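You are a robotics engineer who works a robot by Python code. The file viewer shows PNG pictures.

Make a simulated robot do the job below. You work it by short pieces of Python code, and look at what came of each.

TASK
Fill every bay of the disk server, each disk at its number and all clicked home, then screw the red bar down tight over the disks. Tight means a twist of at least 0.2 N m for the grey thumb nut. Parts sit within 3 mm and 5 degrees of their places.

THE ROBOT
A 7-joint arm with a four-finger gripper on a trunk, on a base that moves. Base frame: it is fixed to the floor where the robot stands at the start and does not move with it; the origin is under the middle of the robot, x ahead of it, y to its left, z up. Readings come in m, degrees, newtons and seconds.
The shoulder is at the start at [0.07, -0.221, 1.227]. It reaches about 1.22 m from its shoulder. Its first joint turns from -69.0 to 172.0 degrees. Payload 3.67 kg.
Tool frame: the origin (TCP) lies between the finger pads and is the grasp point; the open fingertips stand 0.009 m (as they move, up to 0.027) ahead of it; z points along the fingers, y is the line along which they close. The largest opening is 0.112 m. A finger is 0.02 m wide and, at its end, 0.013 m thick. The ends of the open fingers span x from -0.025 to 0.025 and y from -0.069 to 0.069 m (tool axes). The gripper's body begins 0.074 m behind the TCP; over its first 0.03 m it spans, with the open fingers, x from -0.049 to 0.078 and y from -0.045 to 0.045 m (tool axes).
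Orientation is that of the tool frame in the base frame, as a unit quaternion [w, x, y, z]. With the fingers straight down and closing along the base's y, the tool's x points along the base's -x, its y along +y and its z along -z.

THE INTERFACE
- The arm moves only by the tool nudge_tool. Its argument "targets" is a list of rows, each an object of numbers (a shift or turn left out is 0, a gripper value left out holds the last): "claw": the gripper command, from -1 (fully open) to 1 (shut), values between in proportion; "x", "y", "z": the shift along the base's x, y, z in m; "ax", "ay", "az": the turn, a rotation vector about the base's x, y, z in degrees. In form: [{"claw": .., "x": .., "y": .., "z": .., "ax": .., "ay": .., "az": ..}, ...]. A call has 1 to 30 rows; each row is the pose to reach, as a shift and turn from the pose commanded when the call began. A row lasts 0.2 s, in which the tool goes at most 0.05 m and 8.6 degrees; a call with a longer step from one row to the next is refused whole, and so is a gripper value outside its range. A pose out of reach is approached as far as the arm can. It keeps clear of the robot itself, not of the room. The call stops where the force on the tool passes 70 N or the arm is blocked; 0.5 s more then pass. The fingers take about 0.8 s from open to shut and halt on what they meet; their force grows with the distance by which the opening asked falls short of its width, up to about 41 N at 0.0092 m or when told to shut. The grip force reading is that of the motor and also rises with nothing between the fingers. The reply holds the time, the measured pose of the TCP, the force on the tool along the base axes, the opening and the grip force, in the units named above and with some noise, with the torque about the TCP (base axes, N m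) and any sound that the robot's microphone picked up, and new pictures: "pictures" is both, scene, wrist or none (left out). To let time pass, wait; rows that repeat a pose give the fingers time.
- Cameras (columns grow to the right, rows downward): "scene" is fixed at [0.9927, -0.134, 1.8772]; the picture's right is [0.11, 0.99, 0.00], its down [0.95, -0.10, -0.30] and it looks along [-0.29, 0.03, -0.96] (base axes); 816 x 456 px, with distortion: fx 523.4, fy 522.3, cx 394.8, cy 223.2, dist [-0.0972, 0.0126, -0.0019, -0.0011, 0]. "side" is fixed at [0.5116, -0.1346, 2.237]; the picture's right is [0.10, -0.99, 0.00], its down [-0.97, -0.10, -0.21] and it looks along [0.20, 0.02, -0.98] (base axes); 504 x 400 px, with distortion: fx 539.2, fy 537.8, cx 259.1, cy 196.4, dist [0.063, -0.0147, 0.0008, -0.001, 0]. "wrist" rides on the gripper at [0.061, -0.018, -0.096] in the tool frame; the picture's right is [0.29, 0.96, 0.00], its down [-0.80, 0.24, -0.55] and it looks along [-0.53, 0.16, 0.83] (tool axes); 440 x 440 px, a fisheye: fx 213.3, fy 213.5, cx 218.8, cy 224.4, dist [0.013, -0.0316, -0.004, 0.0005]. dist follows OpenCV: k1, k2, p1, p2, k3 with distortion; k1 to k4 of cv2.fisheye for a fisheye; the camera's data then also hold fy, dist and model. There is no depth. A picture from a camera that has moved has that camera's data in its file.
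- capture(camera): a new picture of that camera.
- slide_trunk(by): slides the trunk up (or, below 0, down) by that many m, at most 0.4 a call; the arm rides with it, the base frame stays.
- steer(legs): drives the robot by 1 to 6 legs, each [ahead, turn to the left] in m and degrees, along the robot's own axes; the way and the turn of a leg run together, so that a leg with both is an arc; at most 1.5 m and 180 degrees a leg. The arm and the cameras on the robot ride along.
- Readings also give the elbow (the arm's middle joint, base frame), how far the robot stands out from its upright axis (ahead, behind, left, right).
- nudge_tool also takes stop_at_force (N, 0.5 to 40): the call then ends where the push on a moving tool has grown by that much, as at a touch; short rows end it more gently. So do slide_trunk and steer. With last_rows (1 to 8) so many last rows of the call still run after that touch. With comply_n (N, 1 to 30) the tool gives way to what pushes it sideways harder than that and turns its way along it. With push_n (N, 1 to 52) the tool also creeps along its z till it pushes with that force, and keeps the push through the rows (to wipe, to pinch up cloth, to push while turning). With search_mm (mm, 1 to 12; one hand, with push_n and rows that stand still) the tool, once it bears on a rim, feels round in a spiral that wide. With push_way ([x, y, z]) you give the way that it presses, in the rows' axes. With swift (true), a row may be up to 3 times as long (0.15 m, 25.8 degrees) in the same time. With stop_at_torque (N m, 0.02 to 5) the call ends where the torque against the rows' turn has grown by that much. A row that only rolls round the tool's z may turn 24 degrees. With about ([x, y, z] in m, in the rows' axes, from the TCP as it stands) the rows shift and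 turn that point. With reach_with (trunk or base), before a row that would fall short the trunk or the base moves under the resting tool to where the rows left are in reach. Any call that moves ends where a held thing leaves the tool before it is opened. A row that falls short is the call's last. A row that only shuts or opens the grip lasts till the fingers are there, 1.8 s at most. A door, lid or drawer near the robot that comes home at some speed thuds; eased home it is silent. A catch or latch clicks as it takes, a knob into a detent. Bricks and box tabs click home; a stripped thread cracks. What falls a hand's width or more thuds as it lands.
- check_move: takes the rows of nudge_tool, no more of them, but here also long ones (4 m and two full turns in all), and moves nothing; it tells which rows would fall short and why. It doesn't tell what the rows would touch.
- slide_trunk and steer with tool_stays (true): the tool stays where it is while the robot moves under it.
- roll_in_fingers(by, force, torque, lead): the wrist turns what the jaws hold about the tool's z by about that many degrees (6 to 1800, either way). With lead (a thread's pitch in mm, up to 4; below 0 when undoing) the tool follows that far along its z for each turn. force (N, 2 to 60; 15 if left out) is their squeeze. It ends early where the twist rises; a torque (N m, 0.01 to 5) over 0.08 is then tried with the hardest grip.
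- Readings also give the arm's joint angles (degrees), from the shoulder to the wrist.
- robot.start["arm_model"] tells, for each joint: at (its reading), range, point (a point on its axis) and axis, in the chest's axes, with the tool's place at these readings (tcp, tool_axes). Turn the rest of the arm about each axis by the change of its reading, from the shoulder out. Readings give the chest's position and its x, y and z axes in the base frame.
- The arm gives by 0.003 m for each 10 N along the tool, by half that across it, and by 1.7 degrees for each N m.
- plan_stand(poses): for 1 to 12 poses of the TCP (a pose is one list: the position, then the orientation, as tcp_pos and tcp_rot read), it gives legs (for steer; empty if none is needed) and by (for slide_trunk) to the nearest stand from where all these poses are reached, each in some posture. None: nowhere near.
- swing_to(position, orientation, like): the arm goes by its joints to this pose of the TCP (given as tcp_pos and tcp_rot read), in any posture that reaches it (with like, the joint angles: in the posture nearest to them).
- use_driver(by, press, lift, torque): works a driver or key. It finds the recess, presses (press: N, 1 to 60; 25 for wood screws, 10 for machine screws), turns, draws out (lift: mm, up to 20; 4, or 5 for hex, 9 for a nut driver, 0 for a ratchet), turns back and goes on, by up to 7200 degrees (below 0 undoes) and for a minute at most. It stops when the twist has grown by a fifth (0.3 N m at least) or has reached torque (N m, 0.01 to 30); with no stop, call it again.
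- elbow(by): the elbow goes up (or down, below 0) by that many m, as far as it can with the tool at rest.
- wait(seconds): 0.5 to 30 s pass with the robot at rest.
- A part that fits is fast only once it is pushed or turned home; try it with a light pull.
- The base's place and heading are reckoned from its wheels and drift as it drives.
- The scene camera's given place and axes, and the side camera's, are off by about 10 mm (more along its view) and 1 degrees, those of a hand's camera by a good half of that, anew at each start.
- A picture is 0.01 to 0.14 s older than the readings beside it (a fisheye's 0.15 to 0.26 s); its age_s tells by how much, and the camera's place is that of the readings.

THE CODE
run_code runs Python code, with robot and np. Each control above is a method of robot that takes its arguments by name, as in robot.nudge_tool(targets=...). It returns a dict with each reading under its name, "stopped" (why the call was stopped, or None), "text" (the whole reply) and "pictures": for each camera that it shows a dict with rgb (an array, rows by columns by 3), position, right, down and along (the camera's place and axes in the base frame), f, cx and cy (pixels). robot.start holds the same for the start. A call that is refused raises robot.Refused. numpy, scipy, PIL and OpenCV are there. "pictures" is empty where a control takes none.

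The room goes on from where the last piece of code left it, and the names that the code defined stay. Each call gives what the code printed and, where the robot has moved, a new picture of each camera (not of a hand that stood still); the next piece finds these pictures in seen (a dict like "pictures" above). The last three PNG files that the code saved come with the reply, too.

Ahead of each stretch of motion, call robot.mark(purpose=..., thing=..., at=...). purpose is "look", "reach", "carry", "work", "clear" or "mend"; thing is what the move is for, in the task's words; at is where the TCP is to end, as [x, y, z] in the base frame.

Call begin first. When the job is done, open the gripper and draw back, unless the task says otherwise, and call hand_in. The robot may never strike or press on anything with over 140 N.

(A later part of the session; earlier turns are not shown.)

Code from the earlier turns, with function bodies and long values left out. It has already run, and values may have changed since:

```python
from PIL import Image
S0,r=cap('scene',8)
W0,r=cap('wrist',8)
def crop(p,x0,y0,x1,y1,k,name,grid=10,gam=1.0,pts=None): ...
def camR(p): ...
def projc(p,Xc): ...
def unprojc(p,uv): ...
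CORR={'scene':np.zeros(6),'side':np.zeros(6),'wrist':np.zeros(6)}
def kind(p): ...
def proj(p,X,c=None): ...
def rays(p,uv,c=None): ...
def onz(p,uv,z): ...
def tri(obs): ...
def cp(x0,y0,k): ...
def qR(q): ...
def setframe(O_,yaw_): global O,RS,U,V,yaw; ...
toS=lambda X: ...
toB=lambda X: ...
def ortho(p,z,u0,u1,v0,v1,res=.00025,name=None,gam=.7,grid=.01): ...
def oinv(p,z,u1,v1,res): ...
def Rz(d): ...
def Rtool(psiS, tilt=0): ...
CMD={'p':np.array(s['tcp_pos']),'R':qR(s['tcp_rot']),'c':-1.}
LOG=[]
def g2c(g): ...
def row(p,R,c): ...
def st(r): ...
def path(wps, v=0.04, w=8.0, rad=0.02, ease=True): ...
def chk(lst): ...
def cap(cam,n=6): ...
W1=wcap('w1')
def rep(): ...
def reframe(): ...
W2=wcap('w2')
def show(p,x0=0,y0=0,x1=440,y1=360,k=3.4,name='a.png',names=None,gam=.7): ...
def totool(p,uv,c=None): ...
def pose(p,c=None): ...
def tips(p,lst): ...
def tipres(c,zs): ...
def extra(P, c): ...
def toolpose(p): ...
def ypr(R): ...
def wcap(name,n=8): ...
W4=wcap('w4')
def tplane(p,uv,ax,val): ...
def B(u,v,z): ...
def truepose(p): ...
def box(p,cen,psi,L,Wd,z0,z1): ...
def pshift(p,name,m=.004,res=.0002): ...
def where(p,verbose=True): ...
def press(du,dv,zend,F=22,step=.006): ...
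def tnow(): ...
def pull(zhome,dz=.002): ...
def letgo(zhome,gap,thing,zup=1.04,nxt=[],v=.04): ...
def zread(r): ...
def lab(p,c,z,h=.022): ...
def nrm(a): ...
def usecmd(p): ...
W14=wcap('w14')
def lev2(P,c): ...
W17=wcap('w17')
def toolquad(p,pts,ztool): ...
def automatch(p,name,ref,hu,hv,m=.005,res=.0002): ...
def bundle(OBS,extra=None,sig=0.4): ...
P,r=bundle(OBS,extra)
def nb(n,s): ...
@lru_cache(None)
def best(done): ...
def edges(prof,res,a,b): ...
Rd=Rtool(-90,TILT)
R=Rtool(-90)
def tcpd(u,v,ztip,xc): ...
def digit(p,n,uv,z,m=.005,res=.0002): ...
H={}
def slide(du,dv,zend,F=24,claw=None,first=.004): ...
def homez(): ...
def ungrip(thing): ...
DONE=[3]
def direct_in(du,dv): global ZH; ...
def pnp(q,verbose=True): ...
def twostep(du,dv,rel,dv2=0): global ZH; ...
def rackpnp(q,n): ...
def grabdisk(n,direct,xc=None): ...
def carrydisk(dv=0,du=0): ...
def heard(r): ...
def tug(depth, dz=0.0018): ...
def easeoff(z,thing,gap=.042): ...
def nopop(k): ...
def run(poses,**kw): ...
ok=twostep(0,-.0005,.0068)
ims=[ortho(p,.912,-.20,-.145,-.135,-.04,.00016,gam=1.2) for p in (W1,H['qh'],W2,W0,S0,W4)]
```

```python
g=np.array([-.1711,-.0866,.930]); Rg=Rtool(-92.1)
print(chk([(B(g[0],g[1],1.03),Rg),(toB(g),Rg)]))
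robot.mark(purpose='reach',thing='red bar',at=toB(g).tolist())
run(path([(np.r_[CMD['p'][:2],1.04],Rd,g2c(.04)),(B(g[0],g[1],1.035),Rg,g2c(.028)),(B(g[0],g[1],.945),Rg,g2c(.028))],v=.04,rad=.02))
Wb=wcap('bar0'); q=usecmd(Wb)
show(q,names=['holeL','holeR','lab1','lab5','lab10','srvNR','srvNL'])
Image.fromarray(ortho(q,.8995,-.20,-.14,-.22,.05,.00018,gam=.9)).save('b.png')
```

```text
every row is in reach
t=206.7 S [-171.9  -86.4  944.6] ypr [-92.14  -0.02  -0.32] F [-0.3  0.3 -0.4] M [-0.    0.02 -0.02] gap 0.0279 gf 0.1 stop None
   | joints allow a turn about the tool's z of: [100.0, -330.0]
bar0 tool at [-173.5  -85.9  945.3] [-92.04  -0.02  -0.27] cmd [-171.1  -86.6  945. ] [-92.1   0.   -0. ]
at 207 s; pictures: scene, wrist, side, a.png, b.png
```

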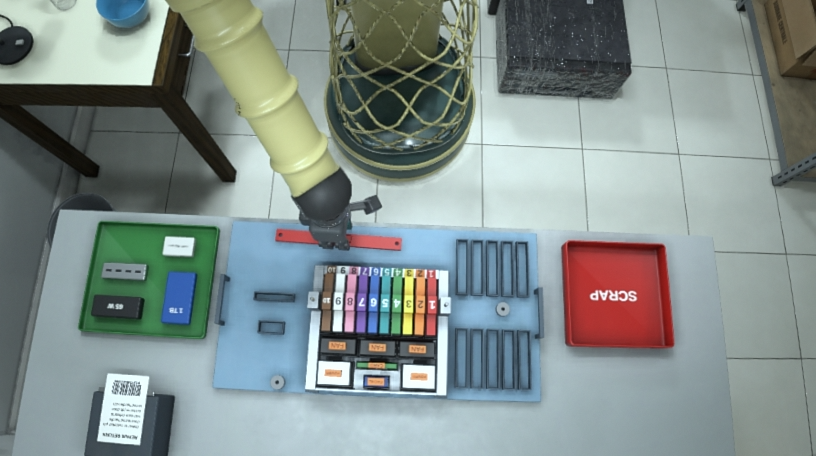

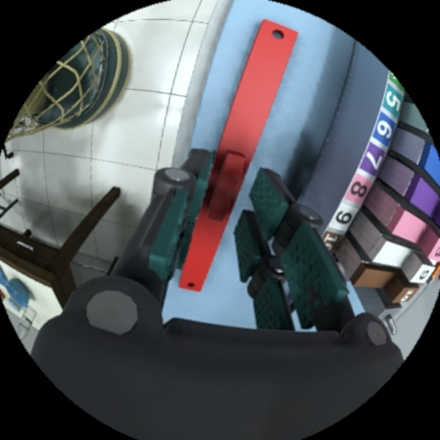

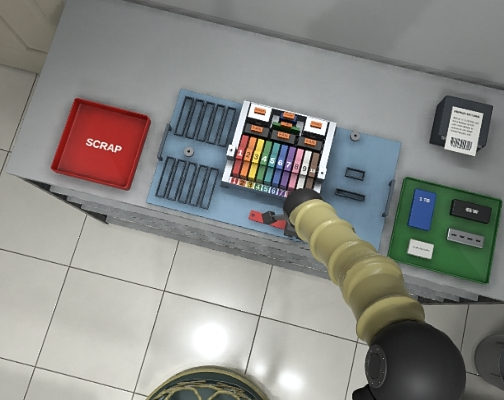

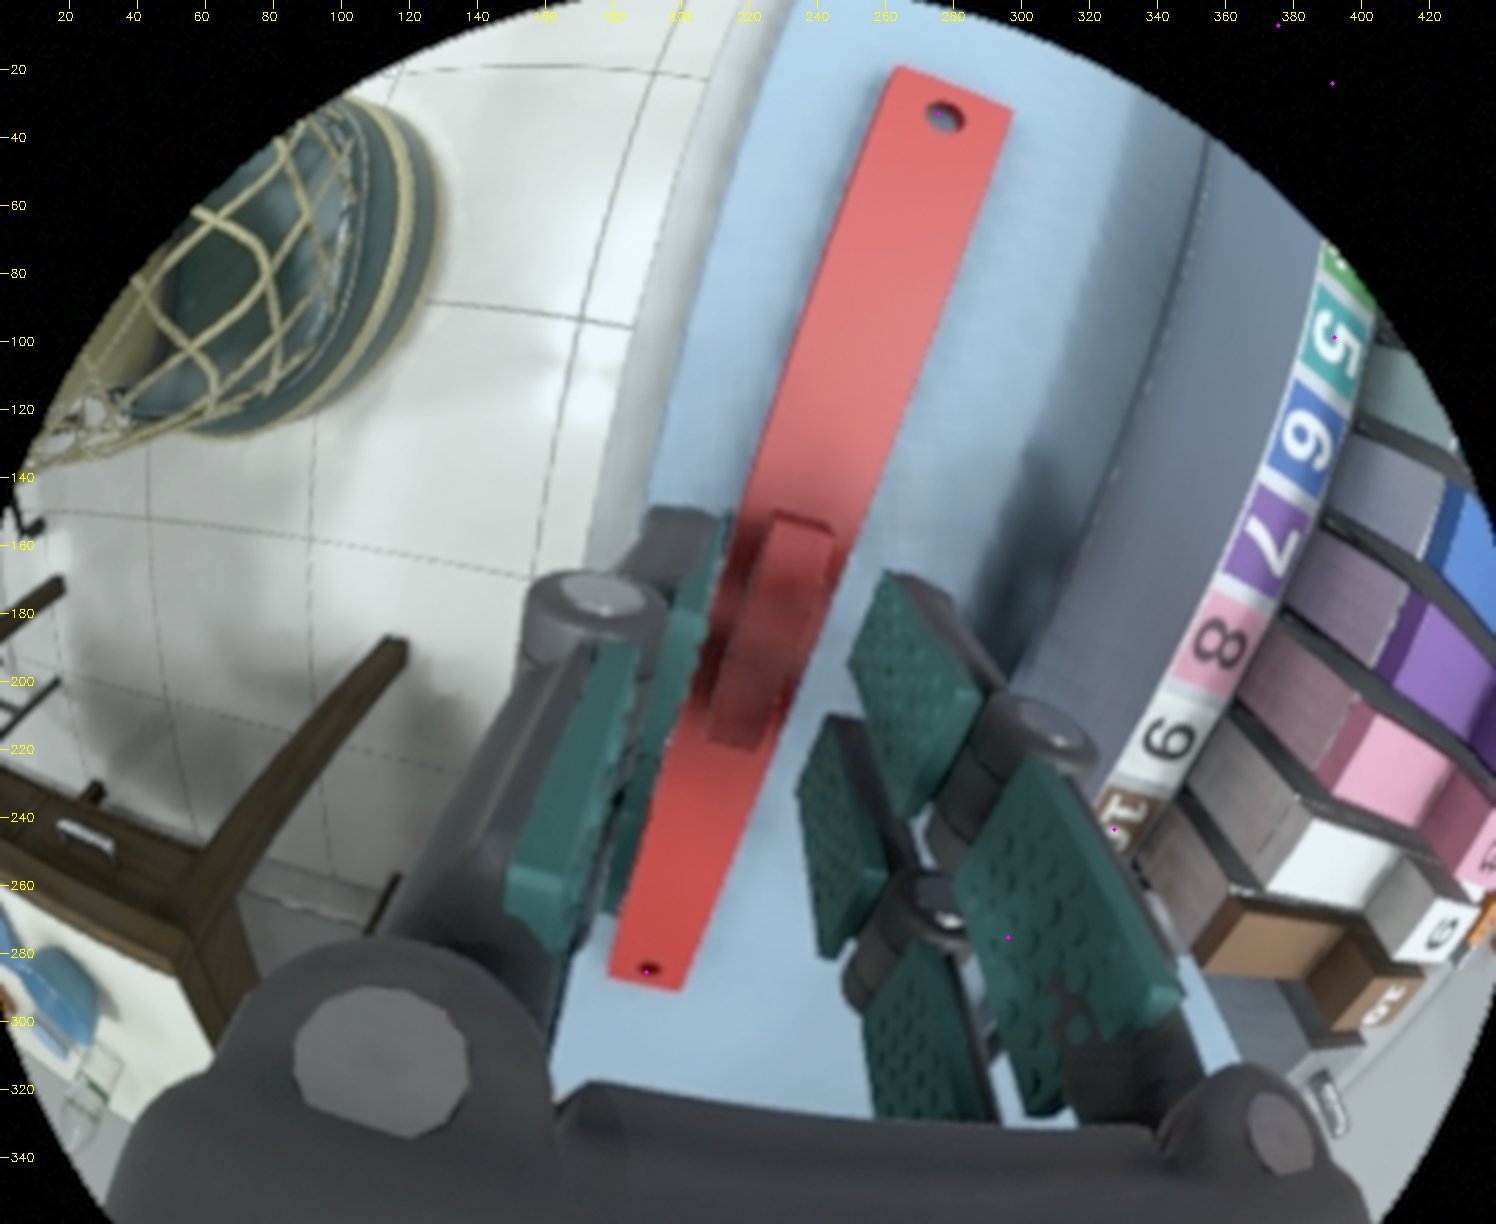

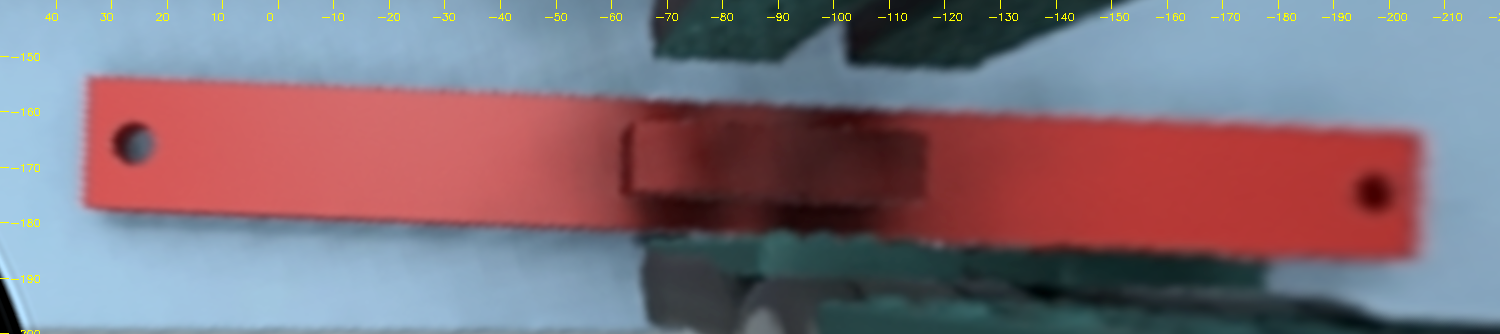

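```python
print(CMD, toS(CMD['p']))
print(P)
print(CORR)
```

```text
{'p': array([ 0.724 , -0.2125,  0.945 ]), 'R': array([[ 0.1825,  0.9832,  0.    ],
       [ 0.9832, -0.1825,  0.    ],
       [ 0.    ,  0.    , -1.    ]]), 'c': 0.5} [-0.1711 -0.0866  0.945 ]
{'srvNR': array([ 0.78  , -0.2555,  0.9416]), 'srvNL': array([ 0.8157, -0.0161,  0.9418]), 'srvFL': array([ 1.032 , -0.0479,  0.9417]), 'srvFR': array([ 0.9961, -0.288 ,  0.9417]), 'lab1': array([ 0.8187, -0.0478,  0.9418]), 'lab2': array([ 0.8155, -0.0679,  0.9416]), 'lab3': array([ 0.8125, -0.0874,  0.9419]), 'lab4': array([ 0.8097, -0.1072,  0.9419]), 'lab5': array([ 0.8068, -0.1268,  0.9419]), 'lab6': array([ 0.8039, -0.1467,  0.9419]), 'lab7': array([ 0.8009, -0.1663,  0.9419]), 'lab8': array([ 0.7981, -0.186 ,  0.9419]), 'lab10': array([ 0.792 , -0.2257,  0.9419]), 'holeR': array([ 0.7033, -0.3232,  0.8994]), 'holeL': array([ 0.7444, -0.1016,  0.8994]), 'nutL': array([0.8925, 0.0808, 0.9049]), 'nutR': array([ 0.979 , -0.3426,  0.9049]), 'fanA': array([ 0.7584, -0.0268,  0.9638]), 'fanB': array([0.8826, 0.0245, 0.9638]), 'fanC': array([ 0.9275, -0.328 ,  0.9638]), 'card': array([ 0.823 , -0.3407,  0.9624]), 'cache': array([ 0.8795, -0.3492,  0.9568]), 'pwrA': array([ 0.7298, -0.3856,  0.9703]), 'pwrB': array([ 0.9506, -0.4131,  0.9702]), 'd5': array([0.8039, 0.0171, 0.9752]), 'd10': array([0.8079, 0.0457, 0.9751]), 'd2': array([0.8123, 0.0746, 0.9749]), 'd7': array([0.8167, 0.1032, 0.975 ]), 'd4': array([0.8204, 0.1316, 0.975 ]), 'd3': array([ 0.9713, -0.0078,  0.9749]), 'd9': array([0.9757, 0.0209, 0.9748]), 'd6': array([0.9799, 0.0495, 0.975 ]), 'd1': array([0.984 , 0.0785, 0.9749]), 'd8': array([0.9883, 0.1071, 0.975 ]), 'postR_NL': array([ 0.8376, -0.2463,  0.9843]), 'postR_NR': array([ 0.835 , -0.264 ,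  0.9843]), 'postL_NL': array([ 0.8708, -0.0235,  0.9843]), 'studTopR': array([ 0.8505, -0.2572,  1.001 ]), 'postR_FL': array([ 0.8657, -0.2504,  0.9842]), 'card_NR': array([ 0.8137, -0.374 ,  0.9491]), 'card_FL': array([ 0.8318, -0.3081,  0.9484]), 'pwrA2': array([ 0.6976, -0.3755,  0.9569]), 'fanC3': array([ 0.9494, -0.3048,  0.9517]), 'fanC2': array([ 0.9268, -0.2969,  0.9513]), 'fanC4': array([ 0.928 , -0.36  ,  0.9514]), 'pwrA3': array([ 0.7491, -0.3598,  0.9569]), 'pwrA4': array([ 0.7599, -0.3947,  0.957 ]), 'pwrB3': array([ 0.977 , -0.3941,  0.9569]), 'fanC1': array([ 0.9058, -0.3507,  0.9514]), 'cacheTopFL': array([ 0.8911, -0.3313,  0.9423]), 'fanCfoot': array([ 0.9268, -0.2961,  0.8947]), 'pwrLlab': array([ 0.9955, -0.0928,  0.898 ]), 'fanMlab': array([ 0.9398, -0.1565,  0.898 ]), 'fanLlab': array([ 0.95  , -0.0898,  0.898 ]), 'pwrLfloorFL': array([ 1.0198, -0.0679,  0.8975]), 'd3FRtop': array([ 1.02  , -0.0226,  0.9606]), 'pwrRlab': array([ 0.9739, -0.2354,  0.8981]), 'fanRlab': array([ 0.9293, -0.2249,  0.8981]), 'rimPL_FL': array([ 1.0215, -0.067 ,  0.926 ]), 'rimPL_FR': array([ 1.0127, -0.1243,  0.926 ]), 'rimPL_NL': array([ 0.9787, -0.0606,  0.926 ]), 'rimFL_NL': array([ 0.9383, -0.0531,  0.9149]), 'rimPR_FL': array([ 0.9999, -0.2095,  0.926 ]), 'rimPR_NL': array([ 0.957 , -0.2033,  0.926 ]), 'd3NR': array([ 0.9203, -0.0079,  0.9607]), 'd3NL': array([0.9225, 0.0072, 0.9606]), 'd3FL': array([ 1.022 , -0.0077,  0.9607]), 'postL_FR': array([ 0.8959, -0.0454,  0.9843]), 'studTopL': array([ 0.8835, -0.0344,  1.0018]), 'postL_NR': array([ 0.868 , -0.0415,  0.985 ])}
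{'scene': array([-0.0001,  0.0025,  0.005 , -0.0094,  0.0027,  0.0005]), 'side': array([ 0.0035, -0.0057, -0.0014, -0.0034,  0.0029, -0.0008]), 'wrist': array([-0.0031,  0.0031,  0.0051,  0.0012, -0.0014,  0.0001])}
at 207 s; pictures: none, as the robot has not moved
```

```python
Sc,_=cap('scene',6); Sd,_=cap('side',6); W=wcap('bar0b',4)
crop(Sc,150,20,650,400,2,'a.png',grid=20,gam=.7)
crop(Sd,100,0,450,300,3,'b.png',grid=20,gam=.7)
crop(W,0,0,440,440,2,'c.png',grid=20,gam=.7)
```

```text
bar0b tool at [-173.5  -85.9  945.3] [-92.04  -0.02  -0.27] cmd [-171.1  -86.6  945. ] [-92.1   0.   -0. ]
at 207 s; pictures: a.png, b.png, c.png
```

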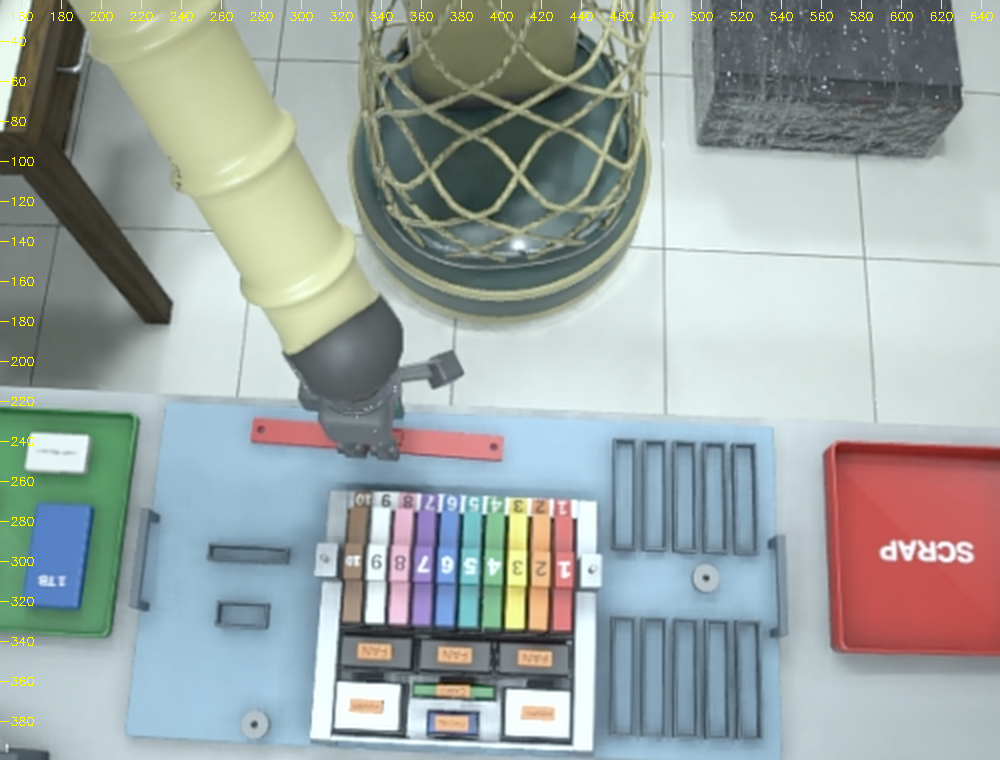

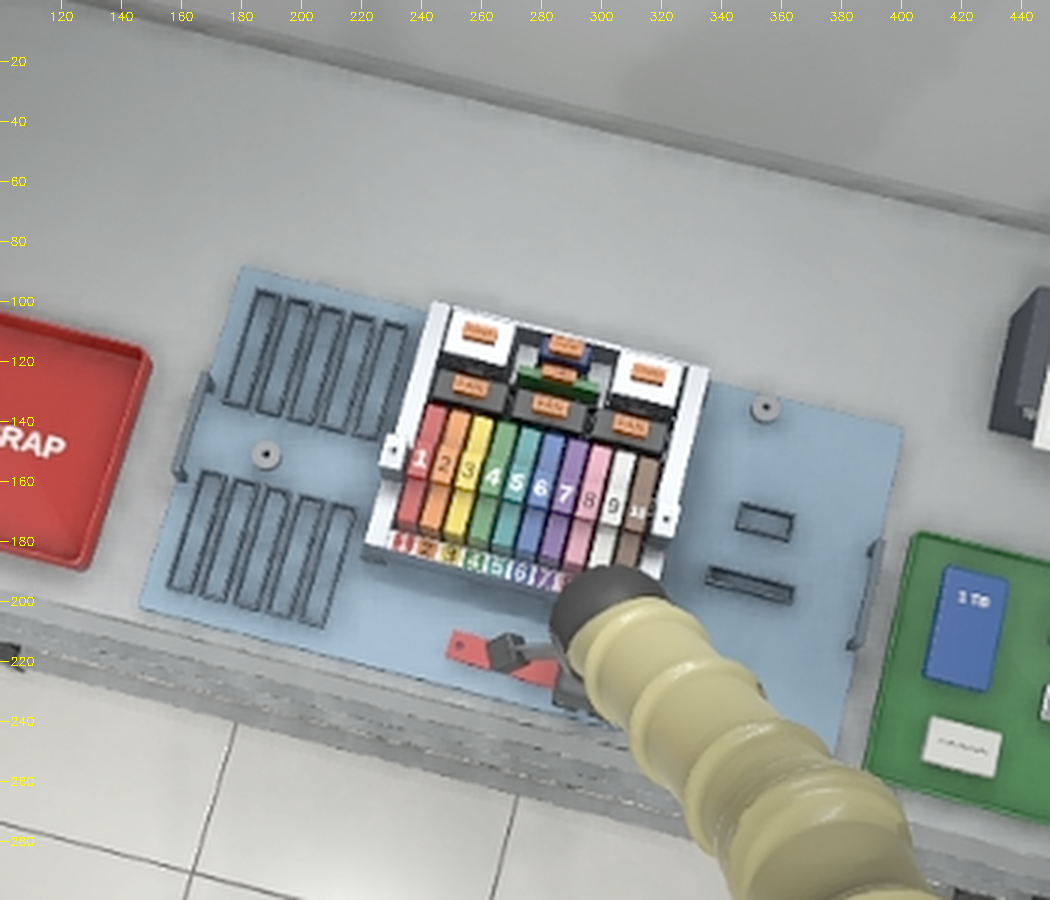

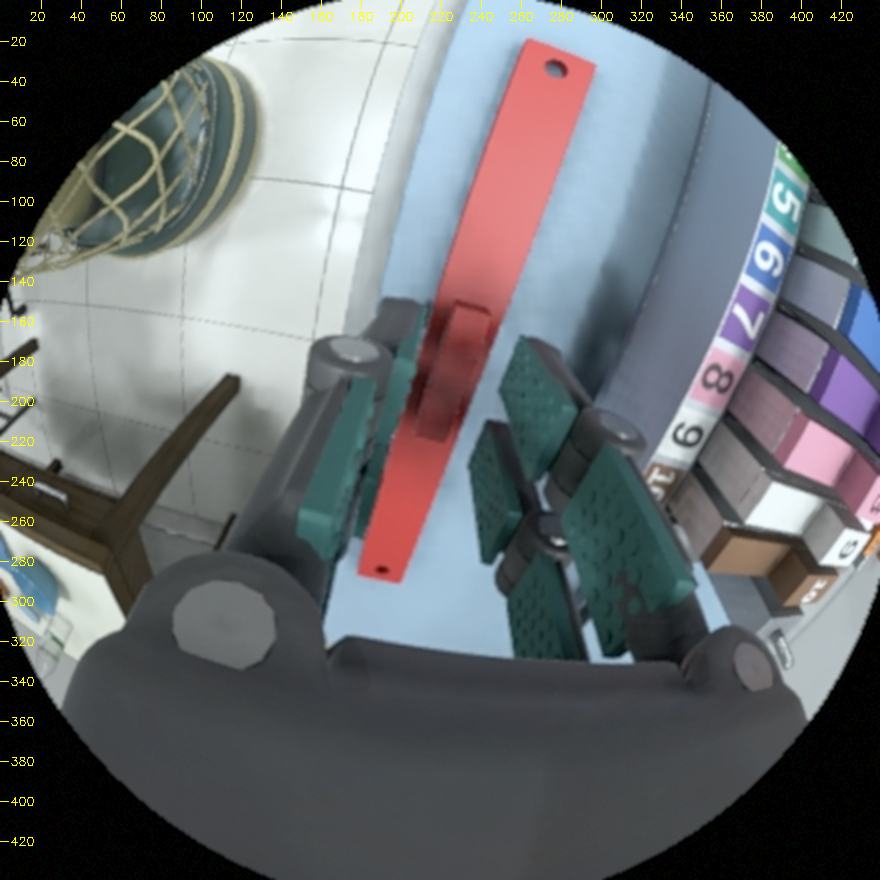

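```python
for uv in [(277,34),(190.5,284.5)]: print(tplane(W,np.array(uv,float),2,.046))
Rg=CMD['R'].copy()
g=B(-.1705,-.0866,.930)
robot.mark(purpose='reach',thing='red bar',at=g.tolist())
r=run([(B(-.1707,-.0866,.937),Rg,g2c(.028)),(g,Rg,g2c(.028)),(g,Rg,1)])
print(r['text'])
Wg=wcap('bar1',6)
crop(Wg,0,0,440,440,2,'c.png',grid=20,gam=.7)
```

```text
[112.6004   0.925   46.    ]
[-111.3775    0.4739   46.    ]
t=208.2 S [-171.4  -86.4  930.3] ypr [-92.3   -0.01  -0.16] F [-0.5 -0.6  1. ] M [-0.36  0.01 -0.07] gap 0.0123 gf 40.9 stop None
   | joints allow a turn about the tool's z of: [100.0, -330.0]
clock: 208.2
tcp_pos: [0.7238, -0.2123, 0.9303]
tcp_rot: [0.001, 0.77, 0.638, -0.001]
force: [-0.6, -0.5, 1.0]
moment: [-0.36, 0.06, -0.07]
finger_gap: 0.0123
gripper_force: 40.9
joint angles: [131.9, 13.6, 12.8, 106.4, -37.0, -32.2, 131.7]
elbow: [0.4719, -0.3345, 1.5377]
joints allow a turn about the tool's z of: [100.0, -330.0]
trunk travel left (down, up): [-0.679, 0.161]
robot x, y, heading: [0.0004, -0.003, 0.0]
stands out: [0.794, 0.28, 0.3, 0.414]
chest position: [-0.0002, -0.001, 1.2309]
chest axes: [[1.0, 0.0, -0.0002], [0.0, 1.0, 0.0002], [0.0002, -0.0002, 1.0]]
bar1 tool at [-172.   -86.   929.9] [-92.16  -0.12  -0.21] cmd [-170.5  -86.6  930. ] [-92.1   0.   -0. ]
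at 208 s; pictures: scene, wrist, side, c.png
```

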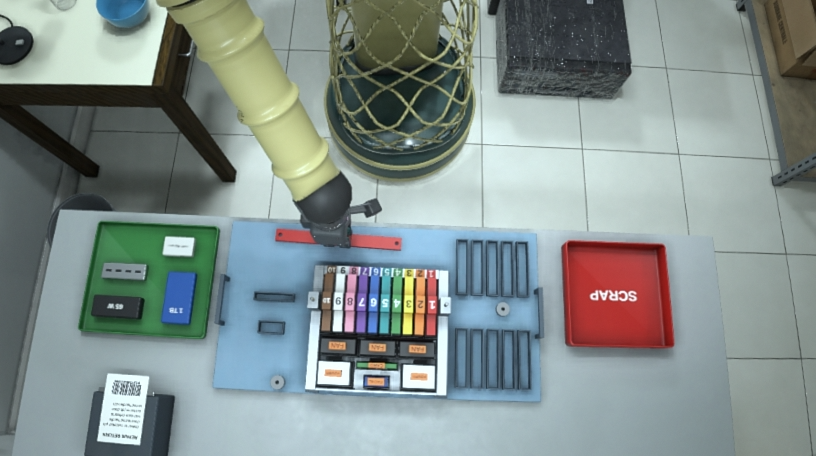

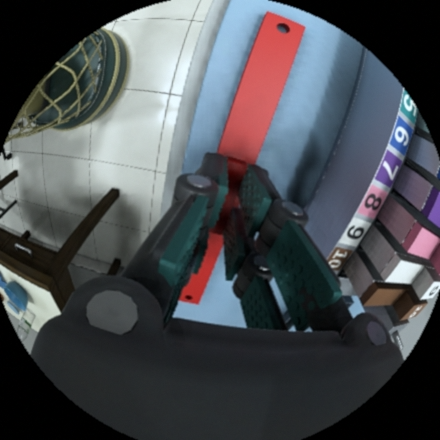

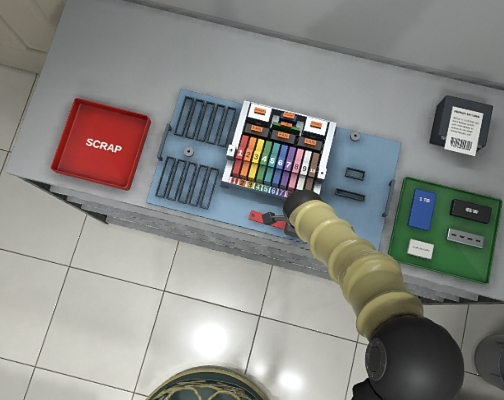

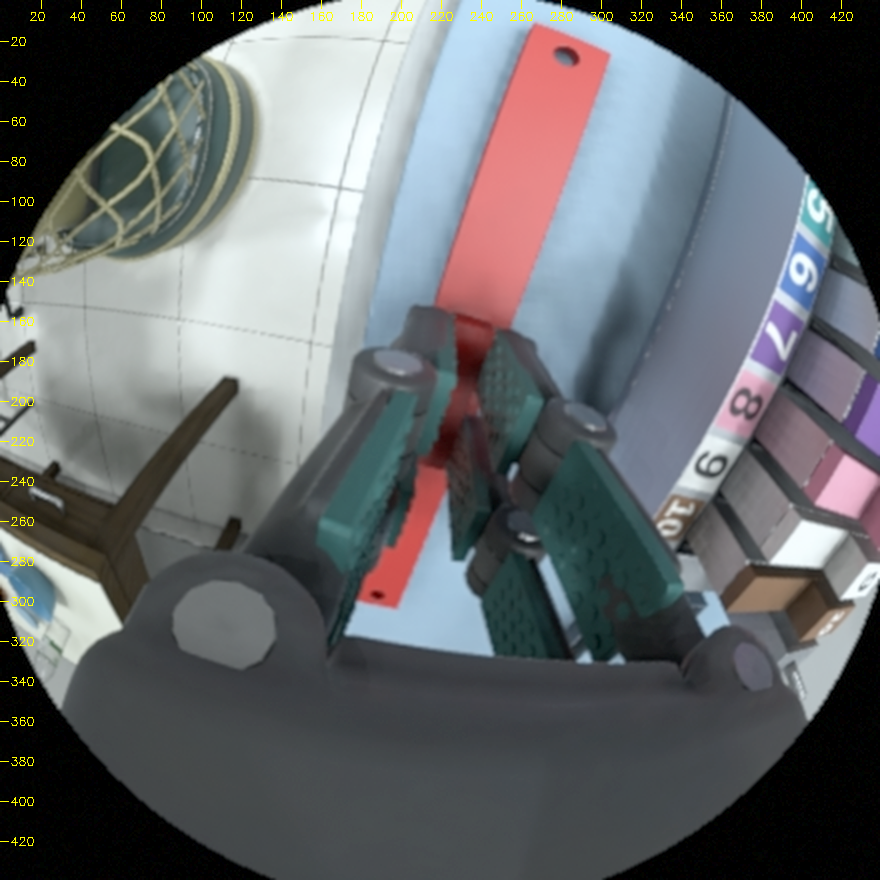

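```python
for uv in [(282.5,28),(188.3,297)]: print(tplane(Wg,np.array(uv,float),2,.031))
t=B(-.0394,.0003,1.0415)
robot.mark(purpose='carry',thing='red bar',at=B(-.0394,.0003,1.0195).tolist())
r=run(path([(B(-.1705,-.0866,.975),Rg,1),(B(-.14,-.055,1.045),Rg,1),(B(-.055,-.004,1.056),R,1),(t,R,1)],v=.035))
print(heard(r))
Wh=wcap('bar2',8); Sc,_=cap('scene',8); Sd,_=cap('side',8)
crop(Wh,0,0,440,440,2,'c.png',grid=20,gam=.7)
crop(Sc,290,260,470,340,6,'a.png',grid=10,gam=.8)
crop(Sd,210,120,350,200,7,'b.png',grid=10,gam=.8)
```

```text
[112.4672   0.4782  31.    ]
[-112.8157    0.023    31.    ]
t=210.5 S [ -40.    -0.1 1040.8] ypr [-90.1   -0.07   0.09] F [ 0.4 -1.1  0.5] M [-0.05 -0.03 -0.02] gap 0.0123 gf 40.6 stop None
   | joints allow a turn about the tool's z of: [80.0, -310.0]
[]
bar2 tool at [ -40.4   -0.8 1040.8] [-90.1    0.03   0.05] cmd [ -39.4    0.3 1041.5] [-90.   0.  -0.]
at 210 s; pictures: scene, wrist, side, c.png, a.png, b.png
```

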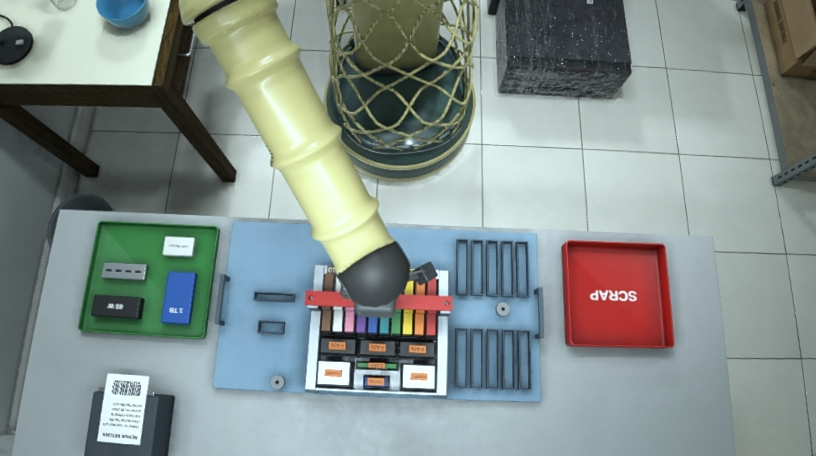

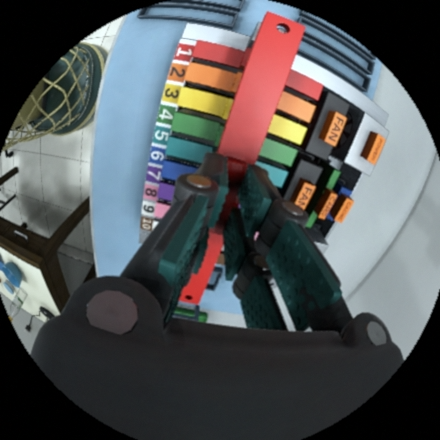

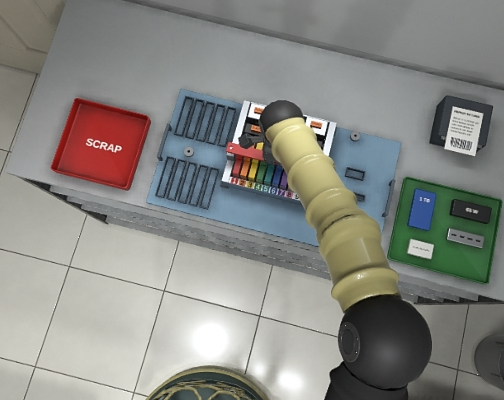

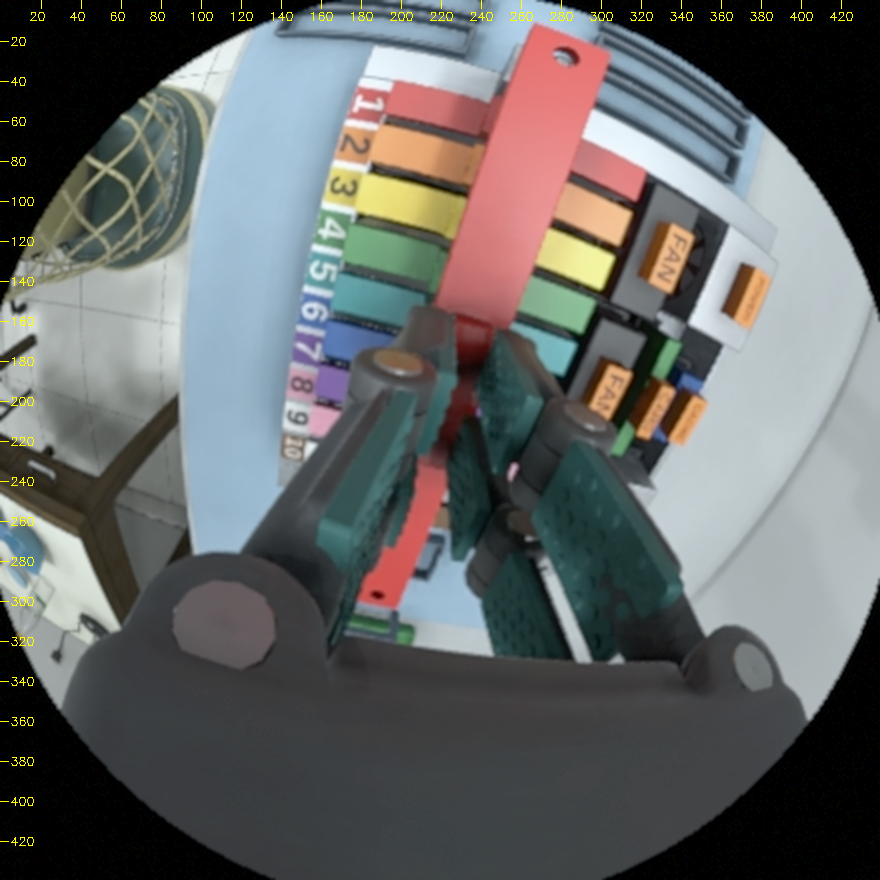

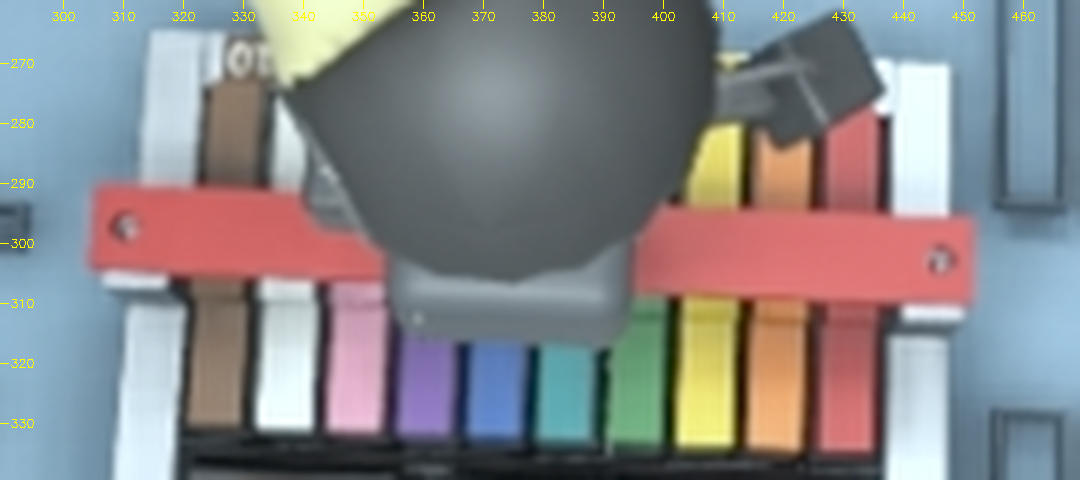

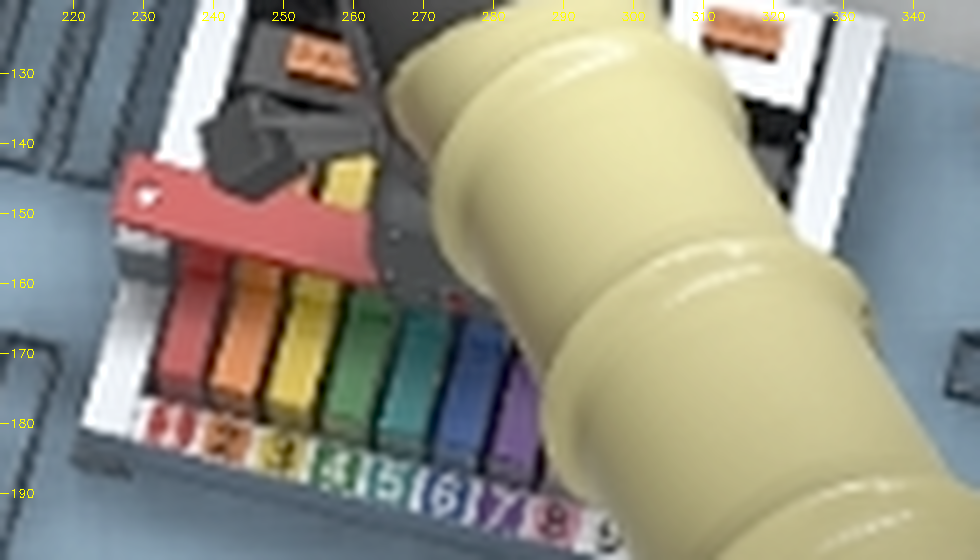

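```python
def holec(p,uv,rad=5):
    x0,y0=int(round(uv[0])),int(round(uv[1]))
    im=p['rgb'][y0-rad:y0+rad+1,x0-rad:x0+rad+1].astype(float)
    red=im[...,0]-.5*(im[...,1]+im[...,2]); ref=np.median(np.r_[red[0],red[-1],red[:,0],red[:,-1]])
    w=np.clip(1-red/ref-.15,0,1); Y,X=np.mgrid[-rad:rad+1,-rad:rad+1]; w[X**2+Y**2>rad**2]=0
    return np.array([x0+(w*X).sum()/w.sum(),y0+(w*Y).sum()/w.sum()])
for uv in [(310.3,297.1),(445.9,302.7)]:
    c=holec(Sc,uv,4); print(c,[ (toS(onz(Sc,c[None],z)[0])*1000).round(1) for z in (1.008,1.0105)])
c=holec(Sd,(230.5,147.5),3); print(c,[ (toS(onz(Sd,c[None],z)[0])*1000).round(1) for z in (1.008,1.0105)])
print(toS(P['studTopL'])*1000,toS(P['studTopR'])*1000)
H={} 
q=usecmd(Wh); D_=list(DONE); DONE_save=DONE; DONE=[]
q,dt,dr=pnp(q); DONE=DONE_save
for uv in [(282.5,28),(188.3,297)]:
    X=onz(q,np.array([uv],float),1.0105+dt[2])[0]; print((toS(X)*1000).round(1))
pts=[proj(q,P['studTopL'])[0],proj(q,B(-.0394,.1129,.9843))[0]]
print(pts)
crop(Wh,250,5,310,65,14,'c.png',grid=10,gam=1.2,pts=pts)
```

```text
[310.3195 297.4218] [array([ -39.8, -112.5, 1008. ]), array([ -39.5, -112.1, 1010.5])]
[446.3098 302.8184] [array([ -39.7,  113. , 1008. ]), array([ -39.3,  112.7, 1010.5])]
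[230.5185 147.3593] [array([ -40.2,  112.3, 1008. ]), array([ -40.9,  111.9, 1010.5])]
[ -39.4203  112.9059 1001.8149] [ -39.4317 -112.3113 1000.9553]
labels ['lab6', 'lab7', 'lab2', 'lab1', 'lab8'] true-cmd [-1.  -0.5 -1.9] [0.04 0.09 0.14] res [ 0.4 -0.1  0.1 -0.1 -0.5  0.  -0.   0.1 -0.1  0. ]
[ -40.3  112.4 1008.6]
[ -40.2 -112.9 1008.6]
[array([281.1046,  30.7046]), array([274.4395,  37.074 ])]
at 210 s; pictures: c.png
```

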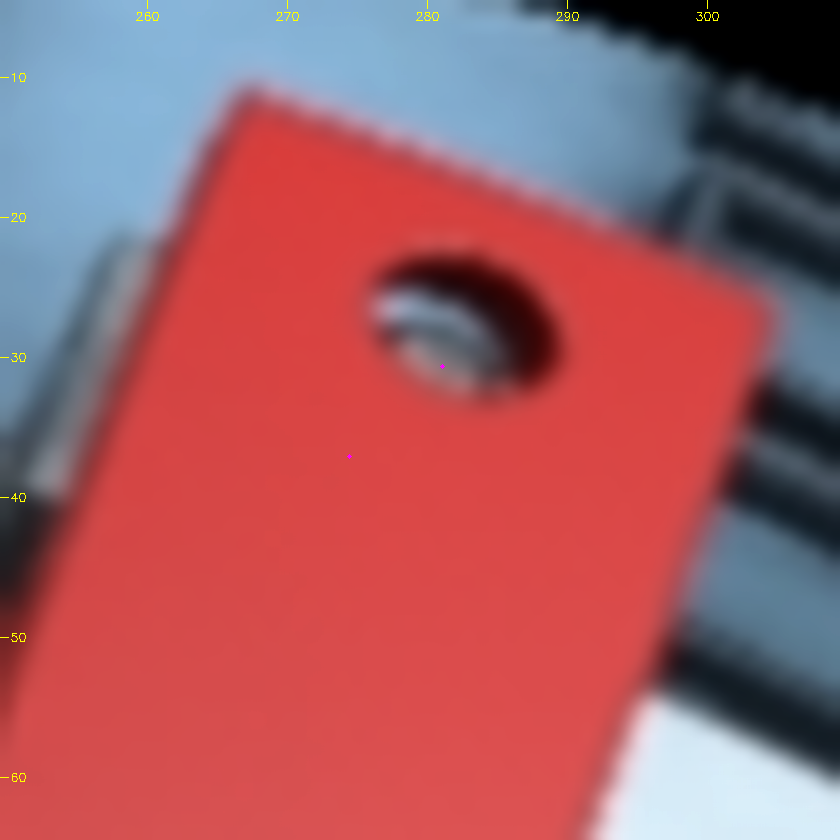

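```python
r=slide(.0006,.0003,1.0175,F=6,first=.002)
print(r['text'])
Wh=wcap('bar3',6); Sc,_=cap('scene',8); Sd,_=cap('side',8)
crop(Wh,0,0,440,440,2,'c.png',grid=20,gam=.7)
crop(Sc,290,260,470,340,6,'a.png',grid=10,gam=.8)
crop(Wh,250,5,310,65,14,'b.png',grid=10,gam=1.0)
```

```text
t=212.1 S [ -40.6   -0.2 1023.2] ypr [-90.1   -0.07   0.09] F [-0.   0.1  0.4] M [0.02 0.   0.01] gap 0.0123 gf 40.6 stop stopped in row 4: the force on the tool changed by as much as was asked; the commanded pose now lies on the row's line, as far along as the tool got
   | joints allow a turn about the tool's z of: [80.0, -310.0]
   | stopped in row 4: the force on the tool changed by as much as was asked; the commanded pose now lies on the row's line, as far along as the tool got
clock: 212.1
tcp_pos: [0.8658, -0.1461, 1.0232]
tcp_rot: [0.0, 0.758, 0.653, 0.001]
force: [0.0, 0.1, 0.4]
moment: [0.02, 0.0, 0.01]
finger_gap: 0.0123
gripper_force: 40.6
joint angles: [127.4, 10.0, 21.5, 82.4, -29.5, -52.0, 123.6]
elbow: [0.4994, -0.2994, 1.516]
joints allow a turn about the tool's z of: [80.0, -310.0]
trunk travel left (down, up): [-0.679, 0.161]
robot x, y, heading: [0.0004, -0.003, 0.0]
stands out: [0.935, 0.28, 0.3, 0.381]
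chest position: [-0.0002, -0.0004, 1.2303]
chest axes: [[1.0, 0.0, -0.0001], [0.0, 1.0, 0.0002], [0.0001, -0.0002, 1.0]]
stopped in row 4: the force on the tool changed by as much as was asked; the commanded pose now lies on the row's line, as far along as the tool got
bar3 tool at [ -40.8   -0.3 1024.5] [-90.09   0.09   0.16] cmd [ -38.8    0.6 1023.1] [-90.   0.  -0.]
at 212 s; pictures: scene, wrist, side, c.png, a.png, b.png
```

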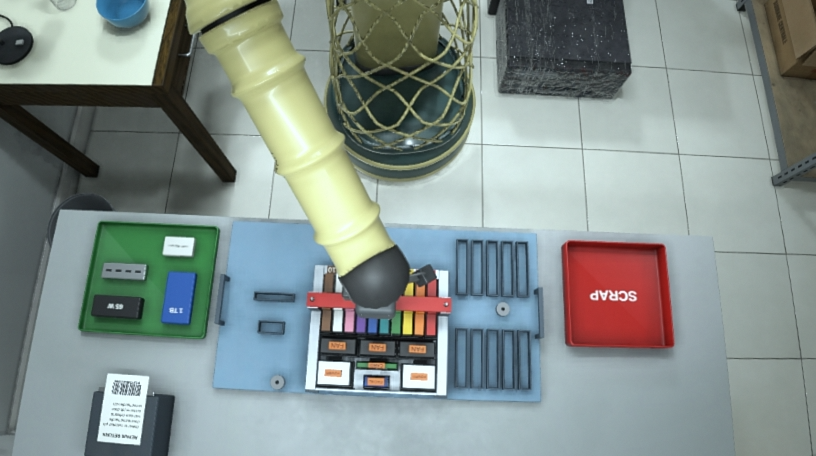

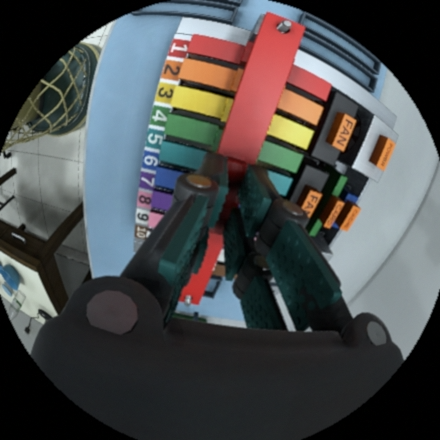

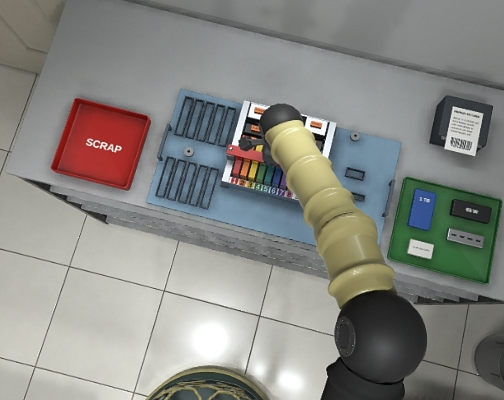

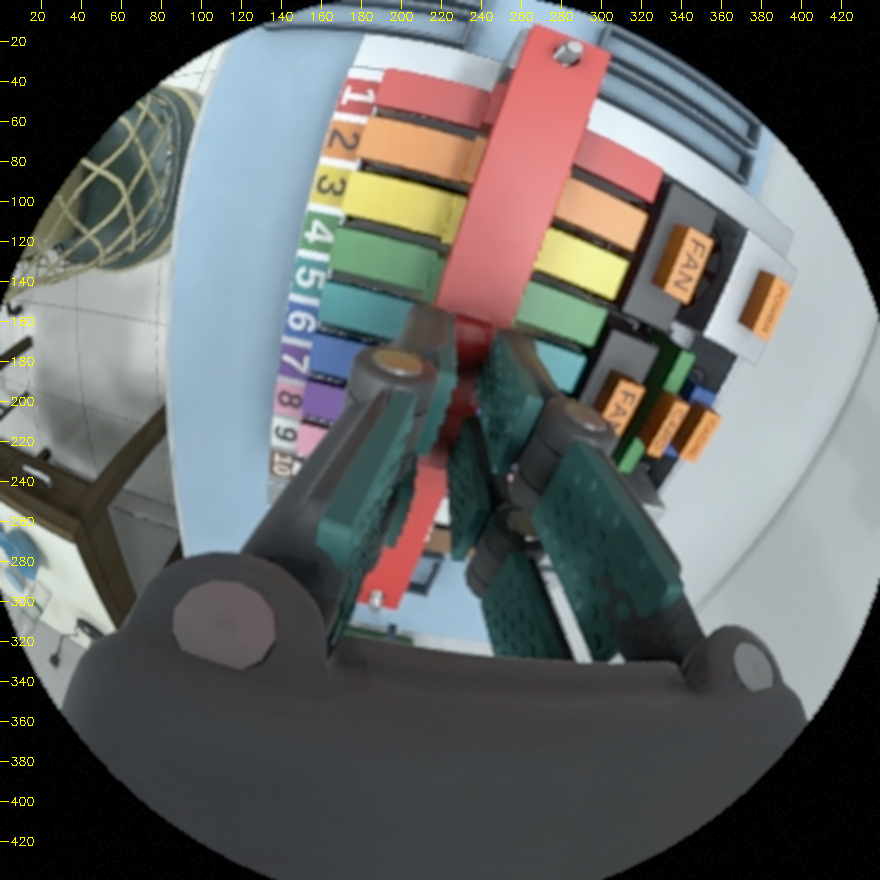

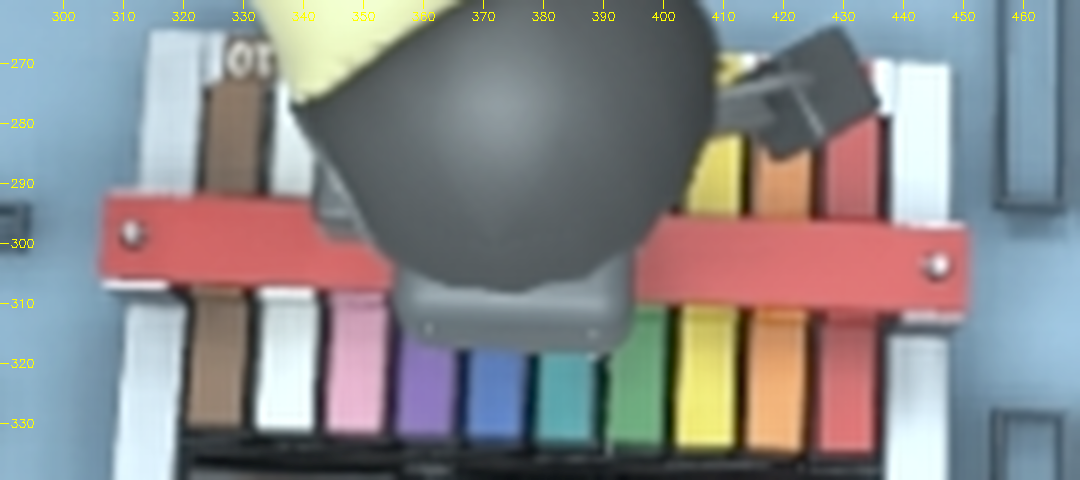

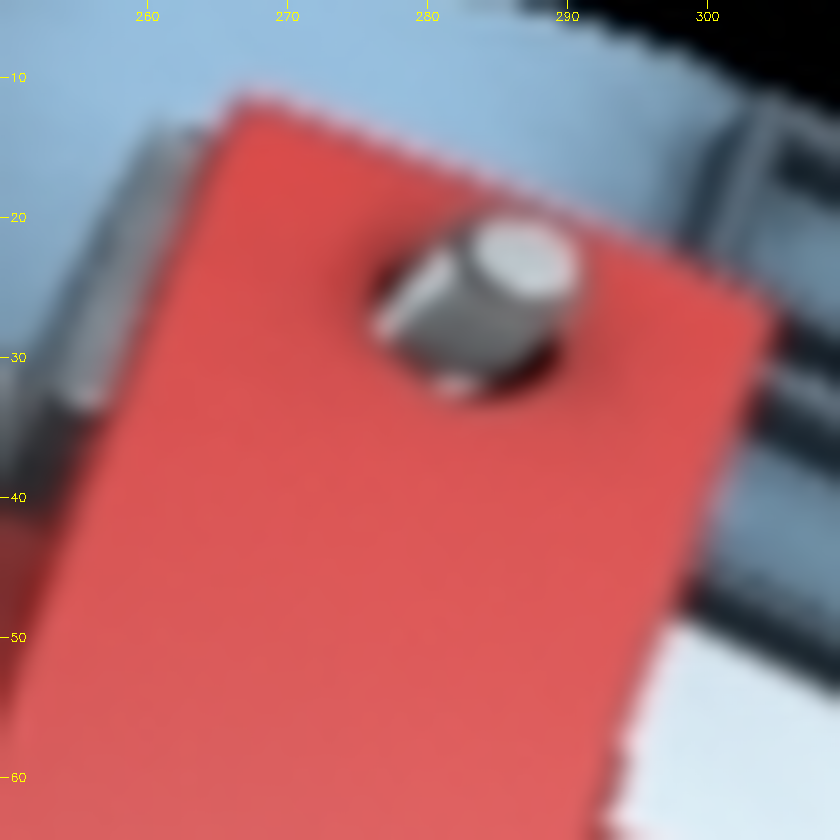

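```python
q=usecmd(Wh); DONE_save=DONE; DONE=[]
q,dt,dr=pnp(q); DONE=DONE_save
print('hole',tplane(Wh,np.array([282.7,28.]),0,.1126))
print('stud top',tplane(Wh,np.array([287,23.]),0,.1126))
for z in (.999,1.0,1.001,1.002): print(z,(toS(onz(q,np.array([[287,23.]]),z)[0])*1000).round(1))
for z in (.989,.990,.991,.992): print(z,(toS(onz(q,np.array([[282.7,28.]]),z)[0])*1000).round(1),(toS(onz(q,np.array([[188.3,297.]]),z)[0])*1000).round(1))
# top dia
print(tplane(Wh,np.array([283.2,21.5]),2,.021),tplane(Wh,np.array([290.8,24.6]),2,.021))
print(tplane(Wh,np.array([279.,24.6]),2,.026),tplane(Wh,np.array([289.,28.6]),2,.026))
```

```text
labels ['lab6', 'lab7', 'lab2', 'lab1', 'lab8'] true-cmd [-0.4 -0.4 -0.5] [-0.03  0.06  0.18] res [ 0.2 -0.1  0.1 -0.1 -0.3  0.   0.   0.  -0.   0.1]
hole [112.6      0.6095  31.153 ]
stud top [112.6      0.1275  20.6122]
0.999 [-38.9 114.2 999. ]
1.0 [ -39.1  113.7 1000. ]
1.001 [ -39.3  113.2 1001. ]
1.002 [ -39.4  112.7 1002. ]
0.989 [-38.6 113.8 989. ] [ -38.4 -116.3  989. ]
0.99 [-38.7 113.4 990. ] [ -38.6 -114.9  990. ]
0.991 [-38.9 112.9 991. ] [ -38.7 -113.6  991. ]
0.992 [-39.  112.5 992. ] [ -38.9 -112.2  992. ]
[112.7547  -1.9582  21.    ] [112.8031   2.3765  21.    ]
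[111.6406  -2.7508  26.    ] [111.7115   3.139   26.    ]
at 212 s; pictures: none, as the robot has not moved
```

```python
c=toS(CMD['p']); t=B(c[0],c[1],1.0195)
r=run([(B(c[0],c[1],1.021),R,1),(t,R,1),(t,R,1),(t,R,1)])
print(r['text'])
Wh=wcap('bar4',6)
q=usecmd(Wh); DONE_save=DONE; DONE=[]
q,dt,dr=pnp(q); DONE=DONE_save
crop(Wh,250,5,310,65,14,'b.png',grid=10,gam=1.0)
crop(Wh,160,270,220,330,14,'c.png',grid=10,gam=.8)
```

```text
t=213.0 S [ -40.4   -0.1 1022.7] ypr [-90.1   0.   -0. ] F [-2.1 -0.8  7.3] M [ 0.46 -0.    0.19] gap 0.0123 gf 40.7 stop None
   | mean force: [-0.44, 0.68, 6.97]
   | joints allow a turn about the tool's z of: [80.0, -310.0]
clock: 213.0
tcp_pos: [0.866, -0.1461, 1.0227]
tcp_rot: [0.0, 0.758, 0.653, 0.0]
force: [-2.2, -0.5, 7.3]
mean force: [-0.44, 0.68, 6.97]
moment: [0.45, -0.07, 0.19]
finger_gap: 0.0123
gripper_force: 40.7
joint angles: [127.3, 9.9, 21.4, 82.3, -29.5, -51.9, 123.5]
elbow: [0.5001, -0.2967, 1.518]
joints allow a turn about the tool's z of: [80.0, -310.0]
trunk travel left (down, up): [-0.679, 0.161]
robot x, y, heading: [0.0004, -0.003, 0.0]
stands out: [0.935, 0.28, 0.3, 0.381]
chest position: [-0.0007, -0.0004, 1.2305]
chest axes: [[1.0, 0.0001, 0.0003], [-0.0001, 1.0, 0.0002], [-0.0003, -0.0002, 1.0]]
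bar4 tool at [ -40.7   -0.3 1024.1] [-90.06   0.04   0.1 ] cmd [ -38.8    0.6 1019.5] [-90.   0.  -0.]
labels ['lab7', 'lab2', 'lab1', 'lab8'] true-cmd [-0.5 -0.1  2.6] [-0.07  0.13  0.21] res [ 0.2  0.1 -0.3 -0.1  0.1 -0.1 -0.1  0.1]
at 213 s; pictures: scene, wrist, side, b.png, c.png
```

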